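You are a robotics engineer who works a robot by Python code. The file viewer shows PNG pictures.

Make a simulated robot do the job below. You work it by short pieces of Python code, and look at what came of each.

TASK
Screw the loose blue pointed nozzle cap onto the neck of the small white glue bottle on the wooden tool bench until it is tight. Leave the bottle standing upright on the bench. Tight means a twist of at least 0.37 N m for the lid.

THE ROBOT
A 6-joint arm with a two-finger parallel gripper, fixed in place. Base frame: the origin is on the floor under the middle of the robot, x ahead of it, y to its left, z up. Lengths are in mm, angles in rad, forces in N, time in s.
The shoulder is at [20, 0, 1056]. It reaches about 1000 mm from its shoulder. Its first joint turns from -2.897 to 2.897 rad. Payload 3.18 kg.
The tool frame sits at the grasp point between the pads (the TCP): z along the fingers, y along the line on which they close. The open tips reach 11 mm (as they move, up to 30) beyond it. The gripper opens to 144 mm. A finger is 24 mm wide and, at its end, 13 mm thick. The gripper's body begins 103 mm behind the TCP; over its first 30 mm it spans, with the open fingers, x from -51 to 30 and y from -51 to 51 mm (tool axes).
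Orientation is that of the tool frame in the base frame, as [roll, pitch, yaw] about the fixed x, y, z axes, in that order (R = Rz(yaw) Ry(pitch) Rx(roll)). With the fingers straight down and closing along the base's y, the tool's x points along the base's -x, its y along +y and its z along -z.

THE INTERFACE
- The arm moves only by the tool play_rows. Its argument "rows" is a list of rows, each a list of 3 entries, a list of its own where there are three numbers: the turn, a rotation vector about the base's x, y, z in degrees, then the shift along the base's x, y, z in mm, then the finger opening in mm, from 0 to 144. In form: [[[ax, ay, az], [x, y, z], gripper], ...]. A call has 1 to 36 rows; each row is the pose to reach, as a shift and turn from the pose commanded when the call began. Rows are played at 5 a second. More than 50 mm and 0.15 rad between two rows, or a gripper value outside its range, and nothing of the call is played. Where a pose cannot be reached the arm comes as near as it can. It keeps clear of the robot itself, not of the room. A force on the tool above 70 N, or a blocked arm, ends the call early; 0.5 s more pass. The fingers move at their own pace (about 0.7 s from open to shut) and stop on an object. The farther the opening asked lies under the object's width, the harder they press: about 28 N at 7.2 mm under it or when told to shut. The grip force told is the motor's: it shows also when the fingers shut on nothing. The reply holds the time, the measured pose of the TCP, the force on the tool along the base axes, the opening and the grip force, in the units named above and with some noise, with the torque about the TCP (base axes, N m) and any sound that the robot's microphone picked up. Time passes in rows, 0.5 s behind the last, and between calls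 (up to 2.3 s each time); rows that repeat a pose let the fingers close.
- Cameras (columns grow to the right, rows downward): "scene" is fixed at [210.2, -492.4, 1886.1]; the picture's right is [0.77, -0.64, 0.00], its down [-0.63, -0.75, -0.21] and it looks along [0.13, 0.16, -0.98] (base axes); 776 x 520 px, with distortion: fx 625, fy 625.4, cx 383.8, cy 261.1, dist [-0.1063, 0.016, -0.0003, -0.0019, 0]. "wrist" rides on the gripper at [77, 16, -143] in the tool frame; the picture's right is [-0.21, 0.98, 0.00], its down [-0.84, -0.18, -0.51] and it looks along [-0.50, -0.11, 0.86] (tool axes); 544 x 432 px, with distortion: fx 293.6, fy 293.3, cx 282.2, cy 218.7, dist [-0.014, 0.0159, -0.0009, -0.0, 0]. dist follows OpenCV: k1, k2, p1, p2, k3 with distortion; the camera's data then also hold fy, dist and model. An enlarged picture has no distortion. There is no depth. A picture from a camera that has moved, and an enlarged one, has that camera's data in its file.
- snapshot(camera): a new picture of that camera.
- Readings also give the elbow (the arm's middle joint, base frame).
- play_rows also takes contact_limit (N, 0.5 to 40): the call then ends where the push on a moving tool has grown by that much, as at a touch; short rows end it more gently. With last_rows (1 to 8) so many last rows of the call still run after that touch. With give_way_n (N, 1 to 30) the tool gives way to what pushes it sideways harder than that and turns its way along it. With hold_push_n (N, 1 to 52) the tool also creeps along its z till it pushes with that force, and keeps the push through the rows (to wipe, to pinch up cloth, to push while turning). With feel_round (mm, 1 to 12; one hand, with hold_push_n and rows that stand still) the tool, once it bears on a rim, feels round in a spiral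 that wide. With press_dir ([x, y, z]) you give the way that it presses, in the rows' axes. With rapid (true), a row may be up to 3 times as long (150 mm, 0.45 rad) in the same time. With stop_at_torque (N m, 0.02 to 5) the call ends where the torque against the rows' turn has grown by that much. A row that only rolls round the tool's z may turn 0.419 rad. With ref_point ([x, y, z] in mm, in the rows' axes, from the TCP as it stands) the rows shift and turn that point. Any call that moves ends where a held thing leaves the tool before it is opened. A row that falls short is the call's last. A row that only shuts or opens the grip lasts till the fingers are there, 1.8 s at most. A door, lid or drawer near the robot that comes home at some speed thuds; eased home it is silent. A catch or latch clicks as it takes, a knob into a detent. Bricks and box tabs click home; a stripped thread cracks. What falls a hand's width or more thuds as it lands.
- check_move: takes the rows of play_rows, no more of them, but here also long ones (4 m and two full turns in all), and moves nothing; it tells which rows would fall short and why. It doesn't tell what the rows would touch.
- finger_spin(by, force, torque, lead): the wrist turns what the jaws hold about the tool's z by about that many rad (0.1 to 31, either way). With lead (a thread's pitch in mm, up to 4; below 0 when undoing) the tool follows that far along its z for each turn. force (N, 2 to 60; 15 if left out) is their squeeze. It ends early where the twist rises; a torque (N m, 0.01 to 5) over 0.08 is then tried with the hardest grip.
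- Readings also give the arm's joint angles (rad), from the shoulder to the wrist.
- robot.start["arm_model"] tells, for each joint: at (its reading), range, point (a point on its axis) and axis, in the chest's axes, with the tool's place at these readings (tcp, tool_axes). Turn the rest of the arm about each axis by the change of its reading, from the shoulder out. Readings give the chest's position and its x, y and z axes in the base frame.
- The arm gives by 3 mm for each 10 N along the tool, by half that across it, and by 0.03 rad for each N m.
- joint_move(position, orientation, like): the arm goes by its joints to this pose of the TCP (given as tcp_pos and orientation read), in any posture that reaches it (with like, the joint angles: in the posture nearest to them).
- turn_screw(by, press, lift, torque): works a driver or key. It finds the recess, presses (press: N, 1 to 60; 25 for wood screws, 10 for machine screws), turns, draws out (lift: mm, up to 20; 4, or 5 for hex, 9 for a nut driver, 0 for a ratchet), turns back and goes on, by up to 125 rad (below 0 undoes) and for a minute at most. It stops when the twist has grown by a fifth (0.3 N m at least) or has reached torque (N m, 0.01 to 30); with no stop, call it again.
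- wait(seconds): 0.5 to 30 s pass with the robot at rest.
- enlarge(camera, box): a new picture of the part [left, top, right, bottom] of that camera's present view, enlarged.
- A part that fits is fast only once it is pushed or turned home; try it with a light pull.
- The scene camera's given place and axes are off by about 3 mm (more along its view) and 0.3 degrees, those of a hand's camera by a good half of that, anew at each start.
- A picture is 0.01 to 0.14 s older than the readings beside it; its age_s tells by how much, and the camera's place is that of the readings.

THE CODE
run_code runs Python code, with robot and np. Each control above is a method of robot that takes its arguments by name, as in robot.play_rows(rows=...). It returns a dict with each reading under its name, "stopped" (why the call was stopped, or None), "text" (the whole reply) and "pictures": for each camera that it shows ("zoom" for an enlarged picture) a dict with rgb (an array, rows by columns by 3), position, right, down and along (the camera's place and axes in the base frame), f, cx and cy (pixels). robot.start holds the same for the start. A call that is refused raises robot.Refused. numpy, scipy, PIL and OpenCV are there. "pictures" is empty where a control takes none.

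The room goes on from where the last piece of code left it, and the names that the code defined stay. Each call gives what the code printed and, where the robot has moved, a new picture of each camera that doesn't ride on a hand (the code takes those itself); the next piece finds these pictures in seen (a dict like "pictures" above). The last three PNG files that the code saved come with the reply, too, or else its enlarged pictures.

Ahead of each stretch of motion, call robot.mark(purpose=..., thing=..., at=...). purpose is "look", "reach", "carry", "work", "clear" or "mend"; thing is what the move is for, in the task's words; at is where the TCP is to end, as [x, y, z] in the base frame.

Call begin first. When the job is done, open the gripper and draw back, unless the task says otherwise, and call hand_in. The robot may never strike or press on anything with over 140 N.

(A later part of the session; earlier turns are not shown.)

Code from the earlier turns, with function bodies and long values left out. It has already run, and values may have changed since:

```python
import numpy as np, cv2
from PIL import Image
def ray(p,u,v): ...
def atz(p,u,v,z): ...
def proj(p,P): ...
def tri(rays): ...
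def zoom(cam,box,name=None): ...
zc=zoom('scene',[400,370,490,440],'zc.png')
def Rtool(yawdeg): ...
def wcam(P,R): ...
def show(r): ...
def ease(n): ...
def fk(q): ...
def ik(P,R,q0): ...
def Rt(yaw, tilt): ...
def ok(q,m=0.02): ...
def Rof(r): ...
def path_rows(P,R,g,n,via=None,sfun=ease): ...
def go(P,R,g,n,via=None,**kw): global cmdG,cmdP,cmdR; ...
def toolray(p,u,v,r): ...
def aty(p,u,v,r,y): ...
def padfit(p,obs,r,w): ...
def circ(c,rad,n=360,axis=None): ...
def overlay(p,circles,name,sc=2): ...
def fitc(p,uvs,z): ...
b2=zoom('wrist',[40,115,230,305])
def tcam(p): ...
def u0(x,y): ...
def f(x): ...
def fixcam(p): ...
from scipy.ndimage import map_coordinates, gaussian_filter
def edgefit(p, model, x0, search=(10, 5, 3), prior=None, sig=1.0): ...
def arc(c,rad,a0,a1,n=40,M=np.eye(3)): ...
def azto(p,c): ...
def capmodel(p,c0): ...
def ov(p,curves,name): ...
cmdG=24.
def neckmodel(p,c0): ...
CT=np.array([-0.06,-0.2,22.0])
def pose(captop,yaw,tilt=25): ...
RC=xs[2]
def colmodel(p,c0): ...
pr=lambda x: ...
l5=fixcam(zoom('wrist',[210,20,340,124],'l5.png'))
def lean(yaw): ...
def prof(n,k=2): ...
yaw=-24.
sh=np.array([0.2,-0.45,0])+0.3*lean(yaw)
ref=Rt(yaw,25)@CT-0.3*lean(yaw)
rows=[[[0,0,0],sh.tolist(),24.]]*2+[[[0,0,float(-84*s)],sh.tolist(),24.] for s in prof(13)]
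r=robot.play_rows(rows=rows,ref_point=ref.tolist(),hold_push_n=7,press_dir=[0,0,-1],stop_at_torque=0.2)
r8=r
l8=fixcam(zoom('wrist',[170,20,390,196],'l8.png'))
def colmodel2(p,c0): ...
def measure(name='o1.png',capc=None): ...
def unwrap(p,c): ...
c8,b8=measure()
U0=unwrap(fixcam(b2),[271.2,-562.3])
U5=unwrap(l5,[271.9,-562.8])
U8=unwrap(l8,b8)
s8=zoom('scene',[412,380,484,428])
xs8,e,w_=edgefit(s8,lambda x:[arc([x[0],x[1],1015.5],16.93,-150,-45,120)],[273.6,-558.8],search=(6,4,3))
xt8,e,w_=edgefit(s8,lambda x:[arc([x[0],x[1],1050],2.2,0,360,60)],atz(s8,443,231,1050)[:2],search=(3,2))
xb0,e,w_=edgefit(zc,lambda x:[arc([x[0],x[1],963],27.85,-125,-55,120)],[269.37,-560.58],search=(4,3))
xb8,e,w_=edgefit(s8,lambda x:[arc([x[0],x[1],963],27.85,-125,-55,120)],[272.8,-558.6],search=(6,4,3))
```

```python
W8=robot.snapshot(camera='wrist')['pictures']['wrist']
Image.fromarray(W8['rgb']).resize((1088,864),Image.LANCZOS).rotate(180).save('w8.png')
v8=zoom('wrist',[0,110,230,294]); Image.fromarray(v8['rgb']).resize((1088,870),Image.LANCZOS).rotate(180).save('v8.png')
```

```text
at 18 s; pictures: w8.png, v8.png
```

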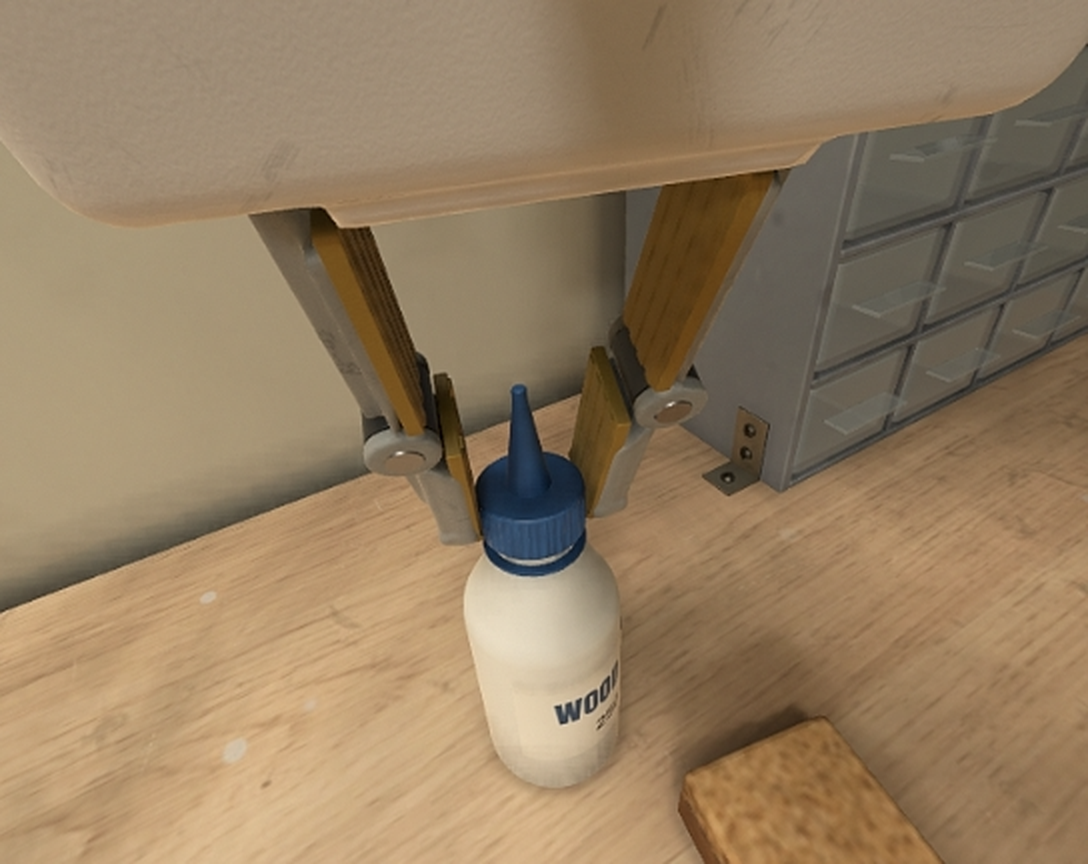

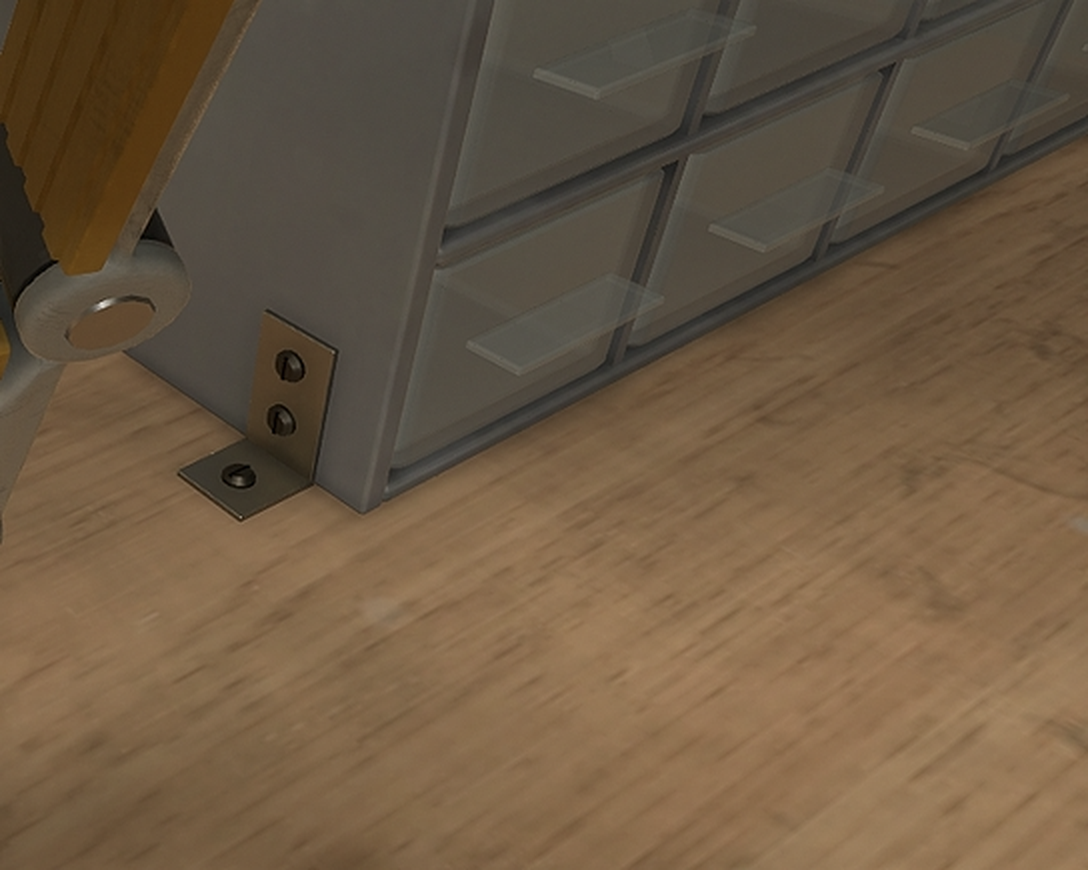

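```python
yaw=-108.
EL=3.6
def swing_back(to,F,dz,extra=(0,0,0),n=12,close=20.):
    global yaw
    ref=Rt(yaw,25)@CT-EL*lean(yaw)
    sh=np.array([0,0,0.273*F])-0.057*F*lean(yaw)+np.array(extra)
    rows=[[[0,0,0],sh.tolist(),cmdG],[[0,0,0],sh.tolist(),46.]]
    rows+=[[[0,0,float((to-yaw)*s)],(sh+[0,0,dz*s]).tolist(),46.] for s in prof(n)]
    rows.append([rows[-1][0],rows[-1][1],close])
    c=robot.check_move(rows=rows,ref_point=ref.tolist())['text']
    if 'every row' not in c: raise RuntimeError(c)
    robot.mark(purpose='work',thing='blue nozzle cap',at=pose([277,-562,1013],to)[0].tolist())
    r=robot.play_rows(rows=rows,ref_point=ref.tolist()); show(r); yaw=to; return r
r=swing_back(-22.,6.3,-2.0,extra=(-0.33,0.08,0),n=13); r9=r; cmdG=20.
c9,b9=measure(capc=None)
def scene_cap(z,name='o2.png',guess=None):
    p=zoom('scene',[412,380,484,428]); g=SC if guess is None else guess
    x,e,w_=edgefit(p,lambda x:[arc([x[0],x[1],z],16.93,yaw-50,yaw+55,120)],g,search=(12,6,3)); print('cap scene',x.round(2),round(e,2),w_)
    ov(p,[arc([*x,z],16.93,0,360,90),arc([*x,963],27.85,0,360,90)],name); return x
SC=xs8
SC=scene_cap(1015.5)
```

```text
time: 22.5
tcp_pos: [268.6, -556.2, 1029.4]
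orientation: [3.14, 0.434, 2.762]
wrist_force: [0.3, 0.0, -0.4]
moment: [-0.01, -0.01, -0.01]
gripper_width: 33.1
grip_force: 27.6
joint angles: [1.299, 0.482, 0.0, 1.552, 0.45, 0.885, -1.168]
elbow: [75.4, -211.1, 1387.8]
joints allow a turn about the tool's z of: [4.189, -1.745]
chest position: [1.0, -0.3, 1057.4]
chest axes: [[1.0, 0.0, 0.0], [0.0, 1.0, 0.0], [0.0, 0.0, 1.0]]
cap [ 275.55 -559.69 1011.98   15.46] 0.47 0.39 in tool [ 0.84  0.11 20.56]
gap to collar -1.04
cap scene [ 273.99 -557.42] 0.27 1.0
at 23 s; pictures: scene, o1.png, o2.png
```

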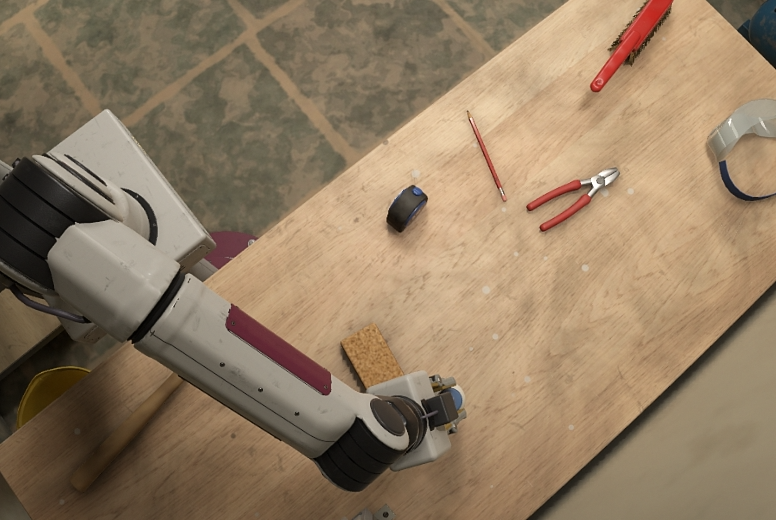

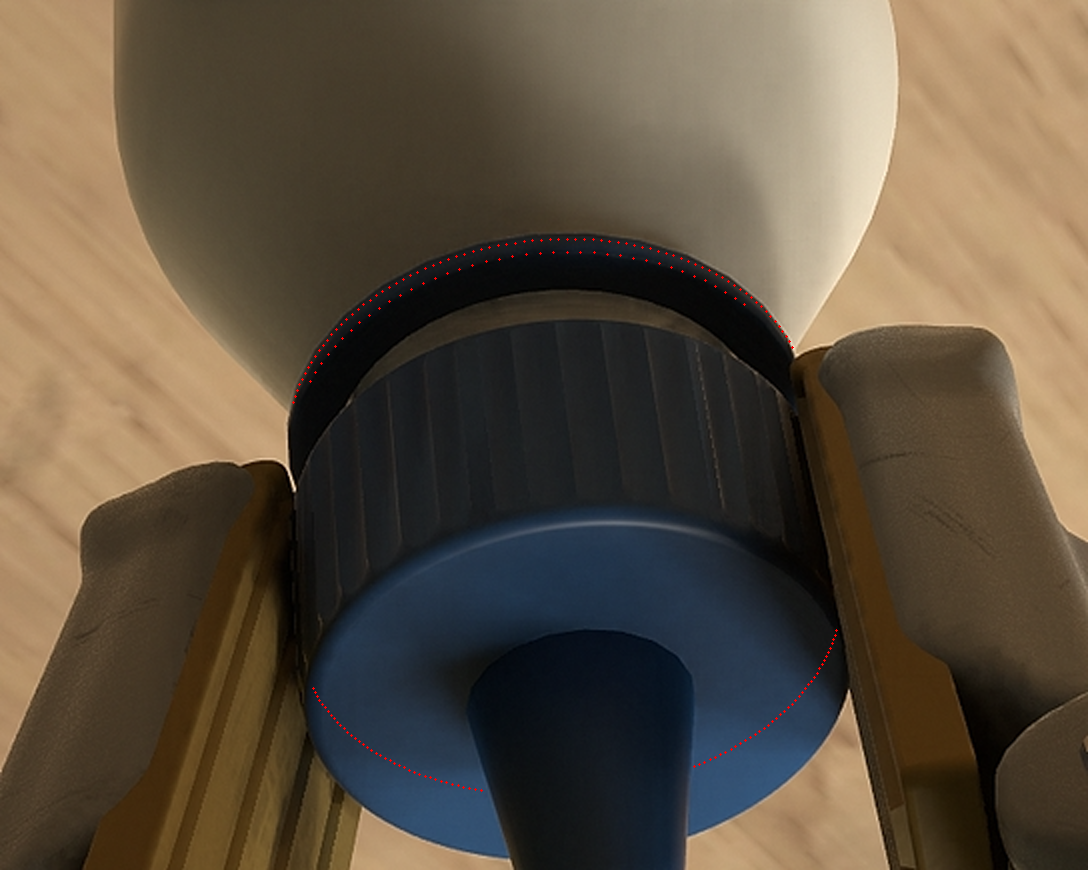

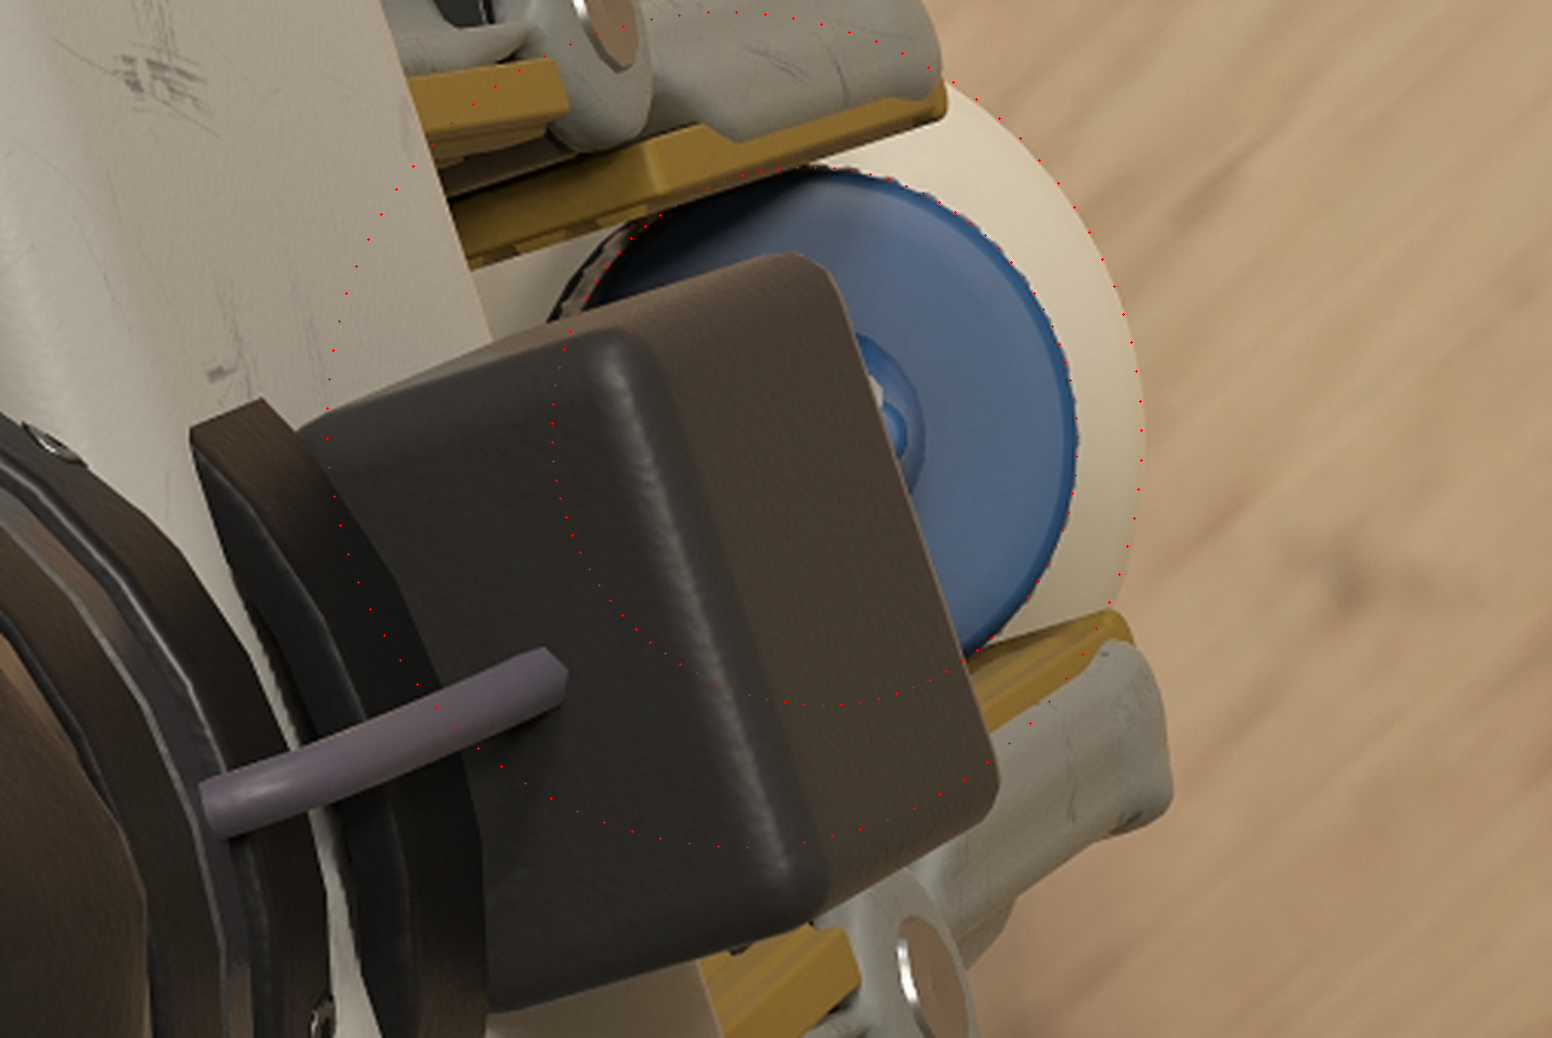

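```python
def measure(name='o1.png'):
    global CT
    p=fixcam(zoom('wrist',[222,132,332,220])); best=None
    for dz in np.arange(-6,6.1,1.5):
        c0=p['tcp']+p['R']@CT+[0,0,dz]
        b,e,w_=edgefit(p,capmodel(p,c0),[*c0,15.6],search=(7,3,2),prior=lambda x:[(x[3]-15.6)*5])
        sc=w_-e-abs(b[3]-15.6)
        if best is None or sc>best[0]: best=(sc,b,e,w_)
    _,b,e,w_=best
    CT=p['R'].T@(b[:3]-p['tcp'])
    print('cap',b.round(2),round(e,2),round(w_,2),'in tool',CT.round(2))
    az=azto(p,b[:3]); img=p['rgb'].astype(float)[...,0]
    ds=np.arange(27,15,-.05); sc=[]
    for d in ds:
        uv=proj(p,arc(b[:3]-[0,0,d],RC-.05,az-25,az+25)); sc.append(np.mean(map_coordinates(img,[uv[:,1],uv[:,0]],order=1)))
    sc=np.array(sc); d=ds[np.argmax(sc<(sc[0]+sc.min())/2)]
    print('gap to collar',round(d-1.84-15.6,2))
    ov(p,[arc(b[:3]-[0,0,d],RC-.05,az-70,az+70,80)]+capmodel(p,c0)(b),name); return p,b
c9,b9=measure()
l9=fixcam(zoom('wrist',[170,20,390,196])); U9=unwrap(l9,b9)
Image.fromarray(np.vstack([U5,U8,U9])).save('u.png')
```

```text
cap [ 277.04 -560.55 1016.08   15.56] 0.22 0.94 in tool [-2.44 -0.14 17.57]
gap to collar 5.41
at 23 s; pictures: o1.png, u.png
```

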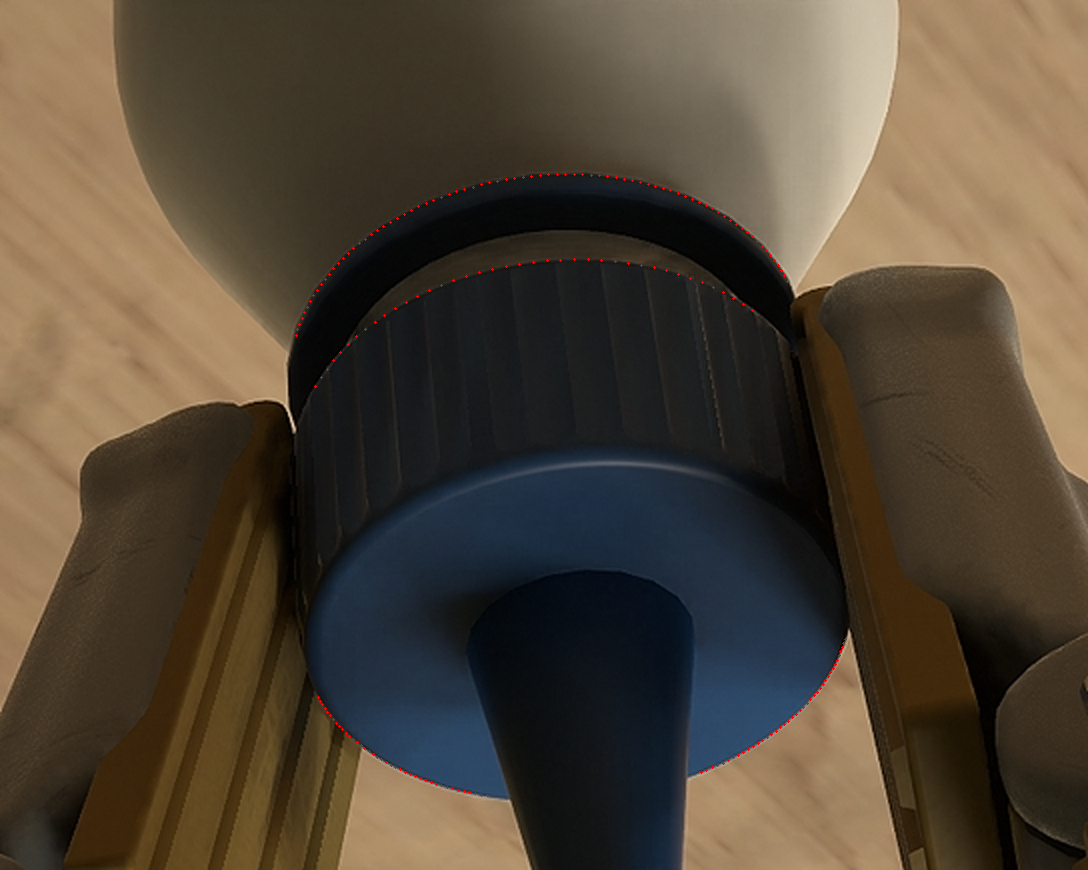

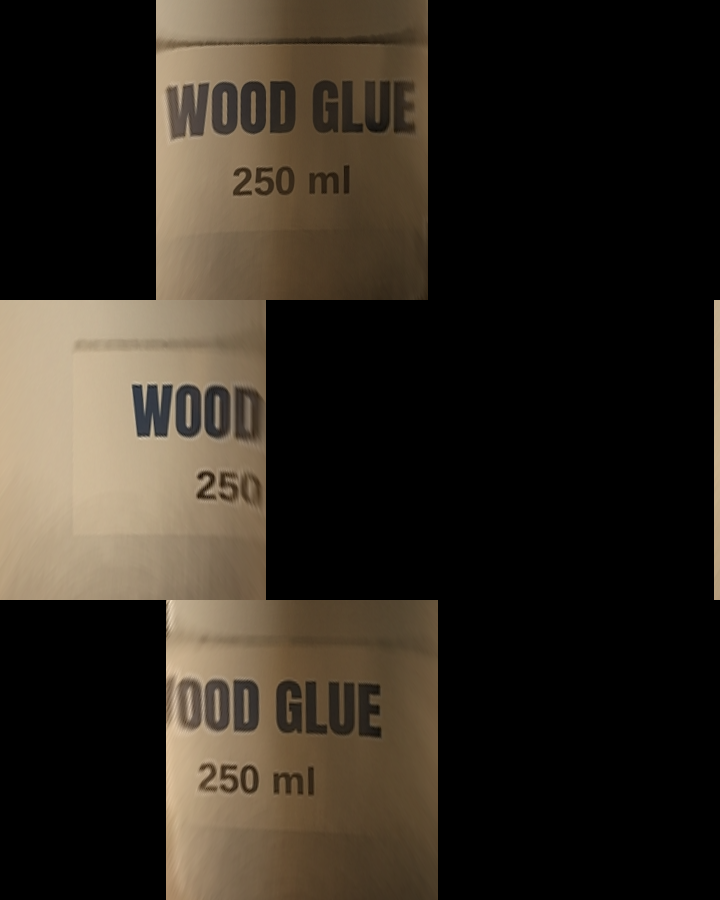

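```python
def stroke(to,F,tq,n=13,pre=2,extra=(0,0,0),F0=0):
    global yaw
    ref=Rt(yaw,25)@CT-(EL+0.057*F)*lean(yaw)
    sh=0.057*(F-F0)*lean(yaw)
    rows=[[[0,0,0],(sh*(i+1)/pre).tolist(),cmdG] for i in range(pre)]
    rows+=[[[0,0,float((to-yaw)*s)],(sh+np.array(extra)*s).tolist(),cmdG] for s in prof(n)]
    c=robot.check_move(rows=rows,ref_point=ref.tolist())['text']
    if 'every row' not in c: raise RuntimeError(c)
    robot.mark(purpose='work',thing='blue nozzle cap',at=pose([277,-562,1010],to)[0].tolist())
    r=robot.play_rows(rows=rows,ref_point=ref.tolist(),hold_push_n=F,press_dir=[0,0,-1],stop_at_torque=tq); show(r)
    z=Rof(r)[:,2]; y=Rof(r)[:,1]; ym=np.degrees(np.arctan2(-y[0],y[1])); print('yaw',ym)
    yaw=to if r['stopped'] is None else ym
    return r
def label(b,Us):
    l=fixcam(zoom('wrist',[170,20,390,196])); Us.append(unwrap(l,b)); Image.fromarray(np.vstack(Us[-3:])).save('u.png')
Us=[U5,U8,U9]
r=stroke(-110.,18,0.2); r10=r
c10,b10=measure(); label(b10,Us); SC=scene_cap(1015)
```

```text
time: 26.1
tcp_pos: [277.1, -552.8, 1028.9]
orientation: [3.141, 0.441, 1.228]
wrist_force: [0.1, 2.2, 17.2]
moment: [-0.11, 0.04, 0.04]
gripper_width: 33.1
grip_force: 28.0
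joint angles: [0.988, 0.487, 0.0, 1.55, -0.457, 0.881, 1.182]
elbow: [139.8, -183.4, 1385.9]
joints allow a turn about the tool's z of: [1.745, -4.189]
chest position: [0.9, 0.0, 1057.4]
chest axes: [[1.0, 0.0, 0.0001], [0.0, 1.0, -0.0003], [-0.0001, 0.0003, 1.0]]
yaw -109.6262886070489
cap [ 272.26 -563.98 1014.94   15.56] 0.16 0.98 in tool [-2.32 -0.17 17.38]
gap to collar 4.46
cap scene [ 273.57 -559.19] 0.01 1.0
at 26 s; pictures: scene, o1.png, u.png, o2.png
```

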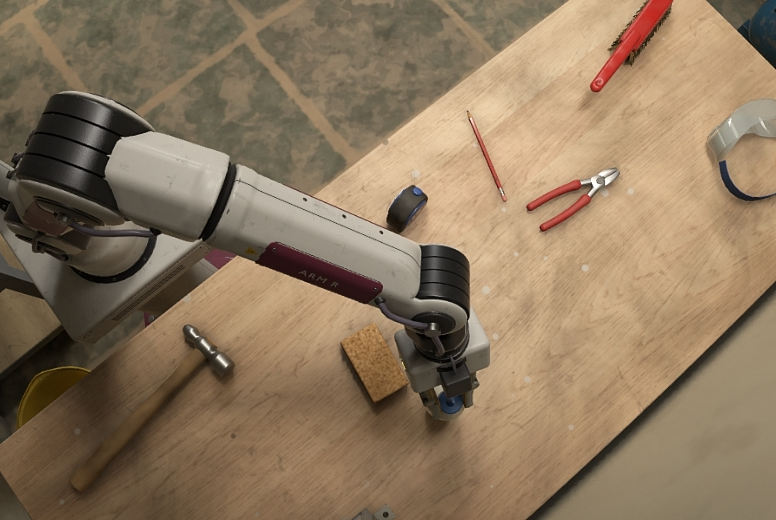

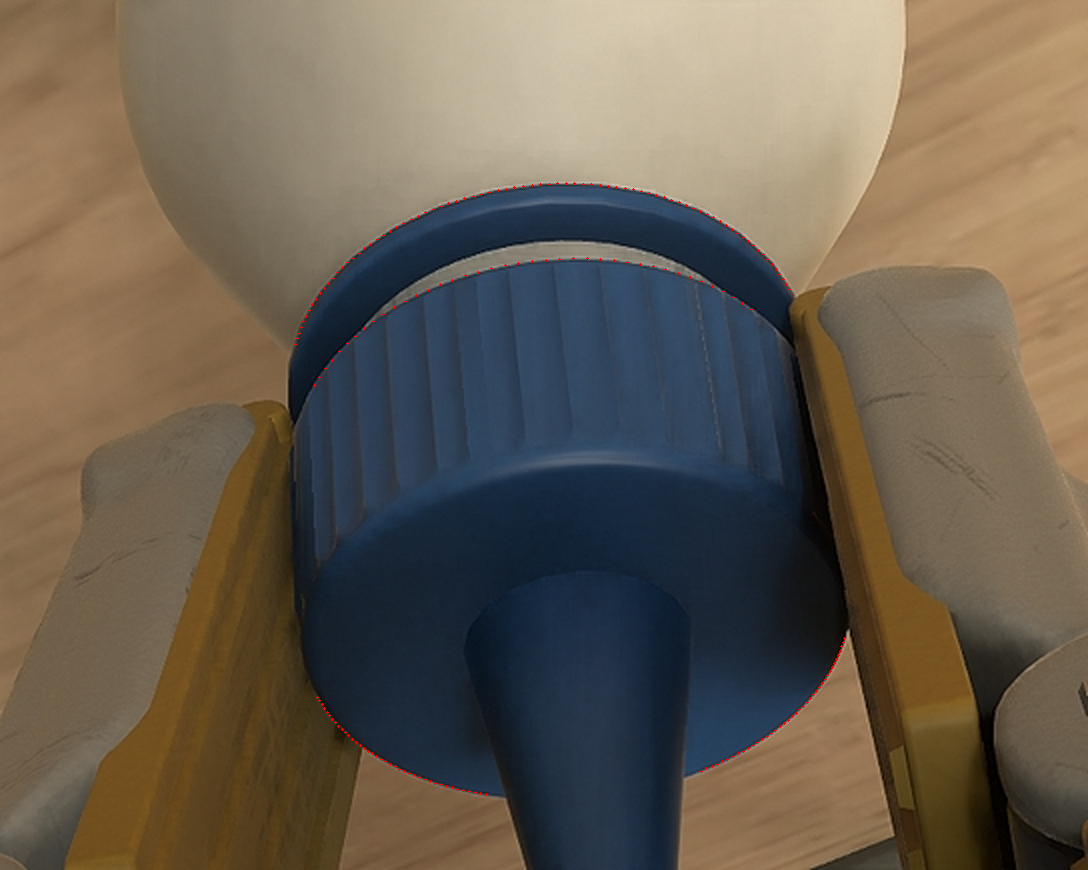

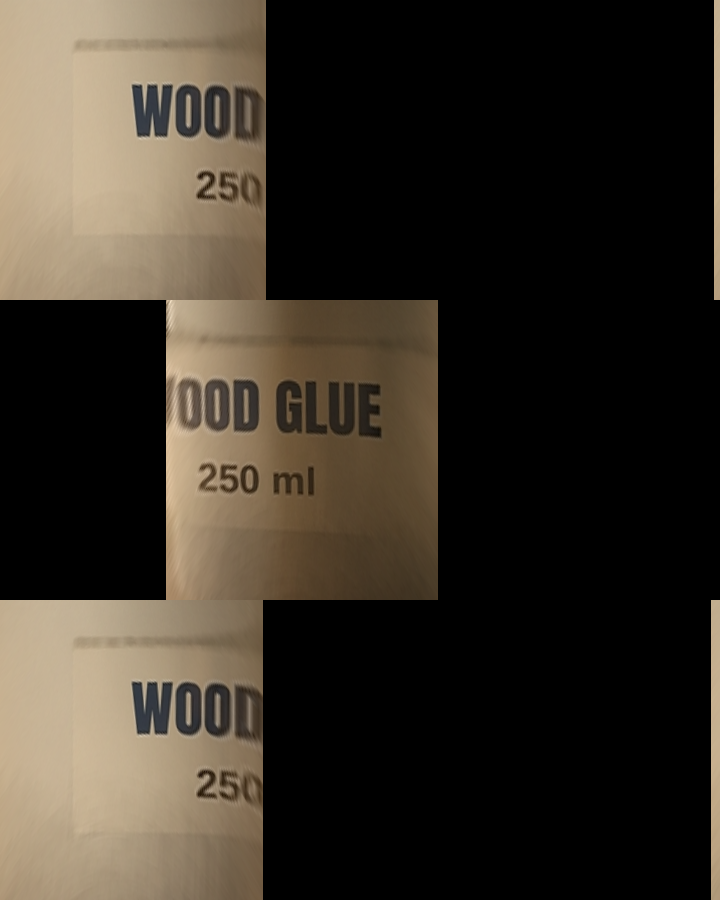

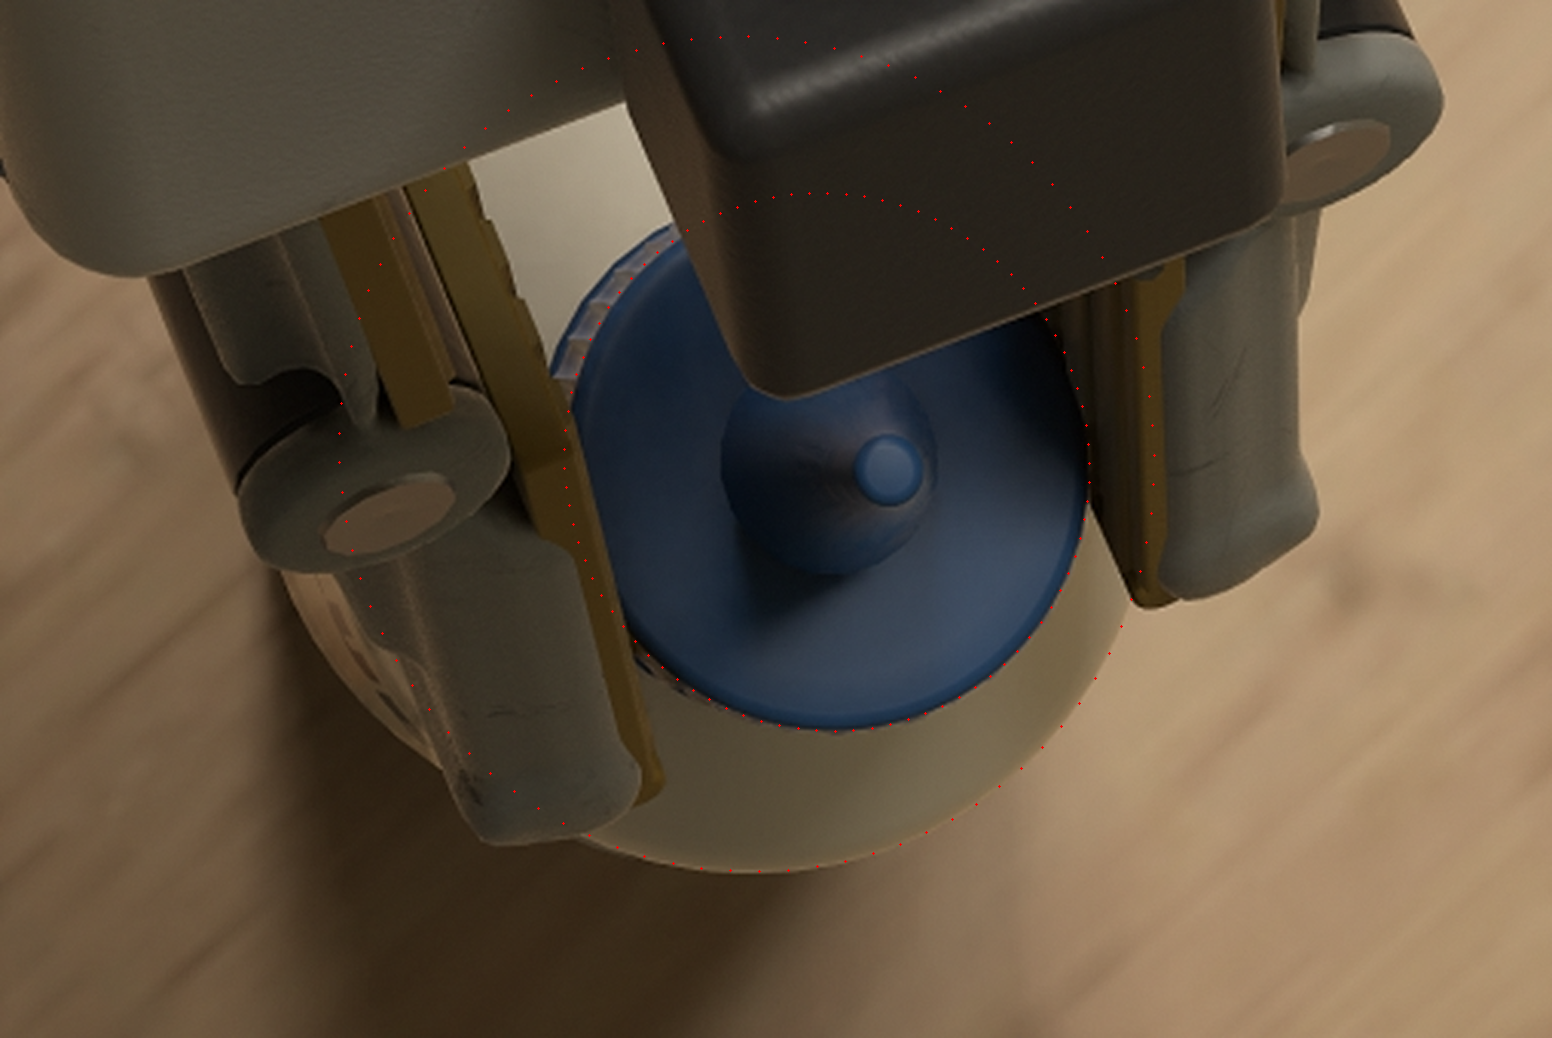

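```python
def swing_open(to,F,dz,extra=(0,0,0),n=13,extra2=(0,0,0)):
    global yaw
    ref=Rt(yaw,25)@CT-EL*lean(yaw)
    sh=np.array([0,0,0.273*F+1])-0.057*F*lean(yaw)+np.array(extra)
    rows=[[[0,0,0],sh.tolist(),20.],[[0,0,0],sh.tolist(),46.]]
    rows+=[[[0,0,float((to-yaw)*s)],(sh+(np.array([0,0,dz])+extra2)*s).tolist(),46.] for s in prof(n)]
    c=robot.check_move(rows=rows,ref_point=ref.tolist())['text']
    if 'every row' not in c: raise RuntimeError(c)
    robot.mark(purpose='work',thing='blue nozzle cap',at=pose([277,-562,1013],to)[0].tolist())
    r=robot.play_rows(rows=rows,ref_point=ref.tolist()); show(r); yaw=to; return r
r=swing_open(-22.,17.2,2.5,extra=(0,0.3,0)); r11=r
c11,b11=measure(); SC=scene_cap(1015)
```

```text
time: 29.9
tcp_pos: [268.6, -556.3, 1027.7]
orientation: [-3.135, 0.433, 2.761]
wrist_force: [-0.6, -0.5, -0.6]
moment: [-0.02, 0.03, -0.03]
gripper_width: 46.2
grip_force: 0.0
joint angles: [1.295, 0.48, 0.0, 1.562, 0.443, 0.869, -1.162]
elbow: [77.3, -208.8, 1387.2]
joints allow a turn about the tool's z of: [4.189, -1.745]
chest position: [1.0, -0.3, 1057.4]
chest axes: [[1.0, 0.0, 0.0], [0.0, 1.0, 0.0], [0.0, 0.0, 1.0]]
cap [ 275.45 -560.46 1016.39   15.29] 0.11 0.46 in tool [-1.8  -1.19 13.86]
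gap to collar 3.46
cap scene [ 273.5  -558.84] 0.25 1.0
at 30 s; pictures: scene, o1.png, o2.png
```

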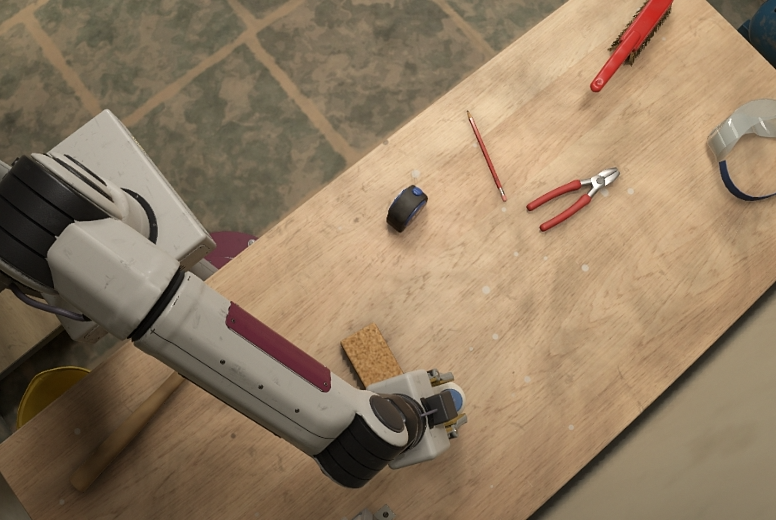

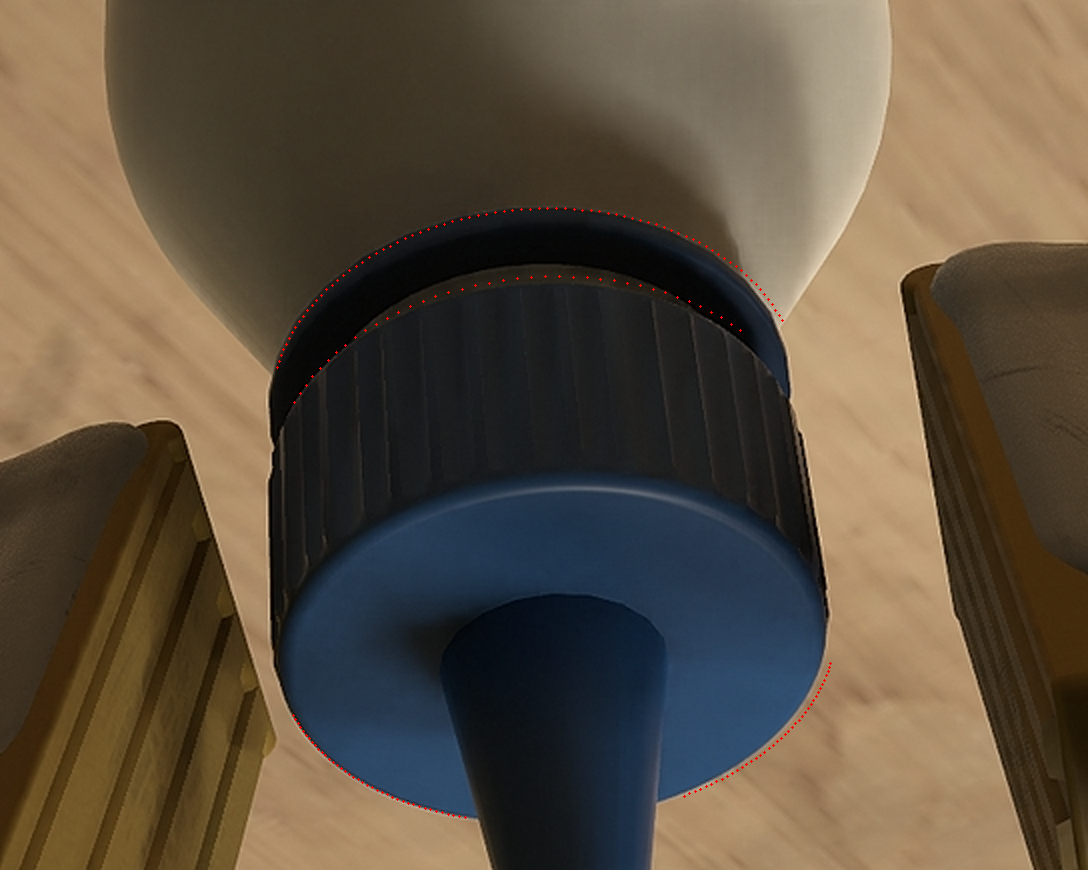

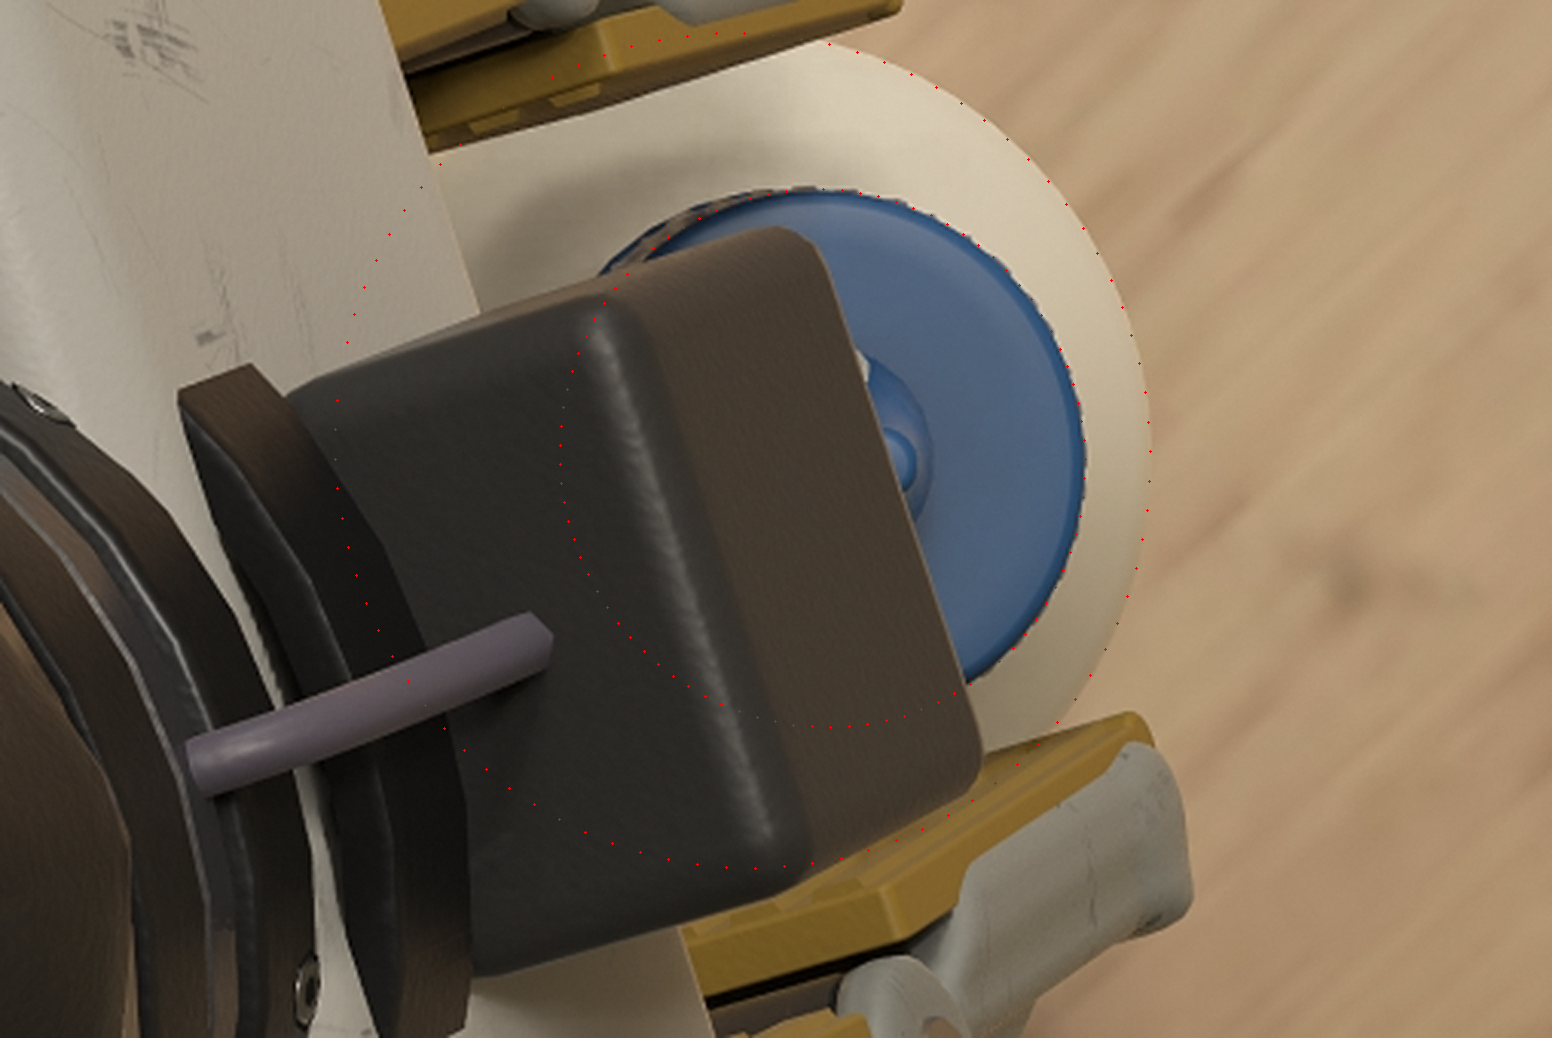

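```python
def measure(name='o1.png'):
    global CT
    p=fixcam(zoom('wrist',[222,132,332,220])); best=None
    for dz in np.arange(-6,6.1,1.5):
      for dy in (-1.5,0,1.5):
        c0=p['tcp']+p['R']@(np.array([-2.3,dy,17.5]))+[0,0,dz]
        b,e,w_=edgefit(p,capmodel(p,c0),[*c0,15.6],search=(7,5,3,2),prior=lambda x:[(x[3]-15.6)*5])
        sc=2*w_-e-abs(b[3]-15.6)
        if best is None or sc>best[0]: best=(sc,b,e,w_)
    _,b,e,w_=best
    CT=p['R'].T@(b[:3]-p['tcp'])
    print('cap',b.round(2),round(e,2),round(w_,2),'in tool',CT.round(2),'hand-level',(Rt(0,25)@CT).round(2))
    az=azto(p,b[:3]); img=p['rgb'].astype(float)[...,0]
    ds=np.arange(27,15,-.05); sc=[]
    for d in ds:
        uv=proj(p,arc(b[:3]-[0,0,d],RC-.05,az-25,az+25)); sc.append(np.mean(map_coordinates(img,[uv[:,1],uv[:,0]],order=1)))
    sc=np.array(sc); d=ds[np.argmax(sc<(sc[0]+sc.min())/2)]
    print('gap to collar',round(d-1.84-15.6,2))
    ov(p,[arc(b[:3]-[0,0,d],RC-.05,az-70,az+70,80)]+capmodel(p,c0)(b),name); assert w_>0.85; return p,b
def grip(depth=16.8,side=0.4):
    h=Rt(0,25)@CT
    sh=np.array([0,0,h[2]+depth])+side*(h[1]+0.2)*Rt(yaw,25)[:,1]; print('shift',sh.round(2)); assert np.linalg.norm(sh)<6
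    r=robot.play_rows(rows=[[[0,0,0],sh.tolist(),41.],[[0,0,0],sh.tolist(),cmdG]]); show(r); return r
c11,b11=measure()
r=grip(); c12,b12=measure()
r=stroke(-110.,18,0.2,extra=0.5*Rt(yaw,25)[:,1]); r13=r
c13,b13=measure(); label(b13,Us); SC=scene_cap(1014)
```

```text
cap [ 277.6  -562.12 1014.3    15.55] 0.23 0.99 in tool [-3.3  -1.9  16.87] hand-level [ 10.12  -1.9  -13.9 ]
gap to collar 4.36
shift [-0.25 -0.63  2.9 ]
time: 30.8
tcp_pos: [266.3, -555.9, 1031.5]
orientation: [-3.135, 0.433, 2.76]
wrist_force: [-0.2, 0.0, 0.4]
moment: [0.02, 0.01, -0.01]
gripper_width: 33.5
grip_force: 27.7
joint angles: [1.297, 0.478, 0.0, 1.553, 0.442, 0.878, -1.159]
elbow: [76.6, -208.6, 1387.3]
joints allow a turn about the tool's z of: [4.189, -1.745]
chest position: [1.0, -0.3, 1057.4]
chest axes: [[1.0, 0.0, 0.0], [0.0, 1.0, 0.0], [0.0, 0.0, 1.0]]
cap [ 277.26 -561.24 1014.36   15.52] 0.11 0.95 in tool [-2.16 -0.26 19.73] hand-level [ 10.3   -0.26 -16.97]
gap to collar 4.41
time: 34.3
tcp_pos: [275.9, -553.6, 1029.7]
orientation: [-3.14, 0.441, 1.225]
wrist_force: [0.7, 3.1, 17.0]
moment: [0.04, 0.25, 0.02]
gripper_width: 33.5
grip_force: 27.7
joint angles: [0.986, 0.487, 0.0, 1.546, -0.457, 0.89, 1.183]
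elbow: [139.5, -181.3, 1386.8]
joints allow a turn about the tool's z of: [1.745, -4.189]
chest position: [0.9, 0.0, 1057.4]
chest axes: [[1.0, 0.0, 0.0001], [0.0, 1.0, -0.0003], [-0.0001, 0.0003, 1.0]]
yaw -109.8516206328226
cap [ 272.15 -563.36 1013.08   15.85] 0.14 0.92 in tool [-2.3  -0.25 20.17] hand-level [ 10.61  -0.25 -17.3 ]
gap to collar 3.56
cap scene [ 273.64 -558.91] 0.01 1.0
at 34 s; pictures: scene, o1.png, u.png, o2.png
```

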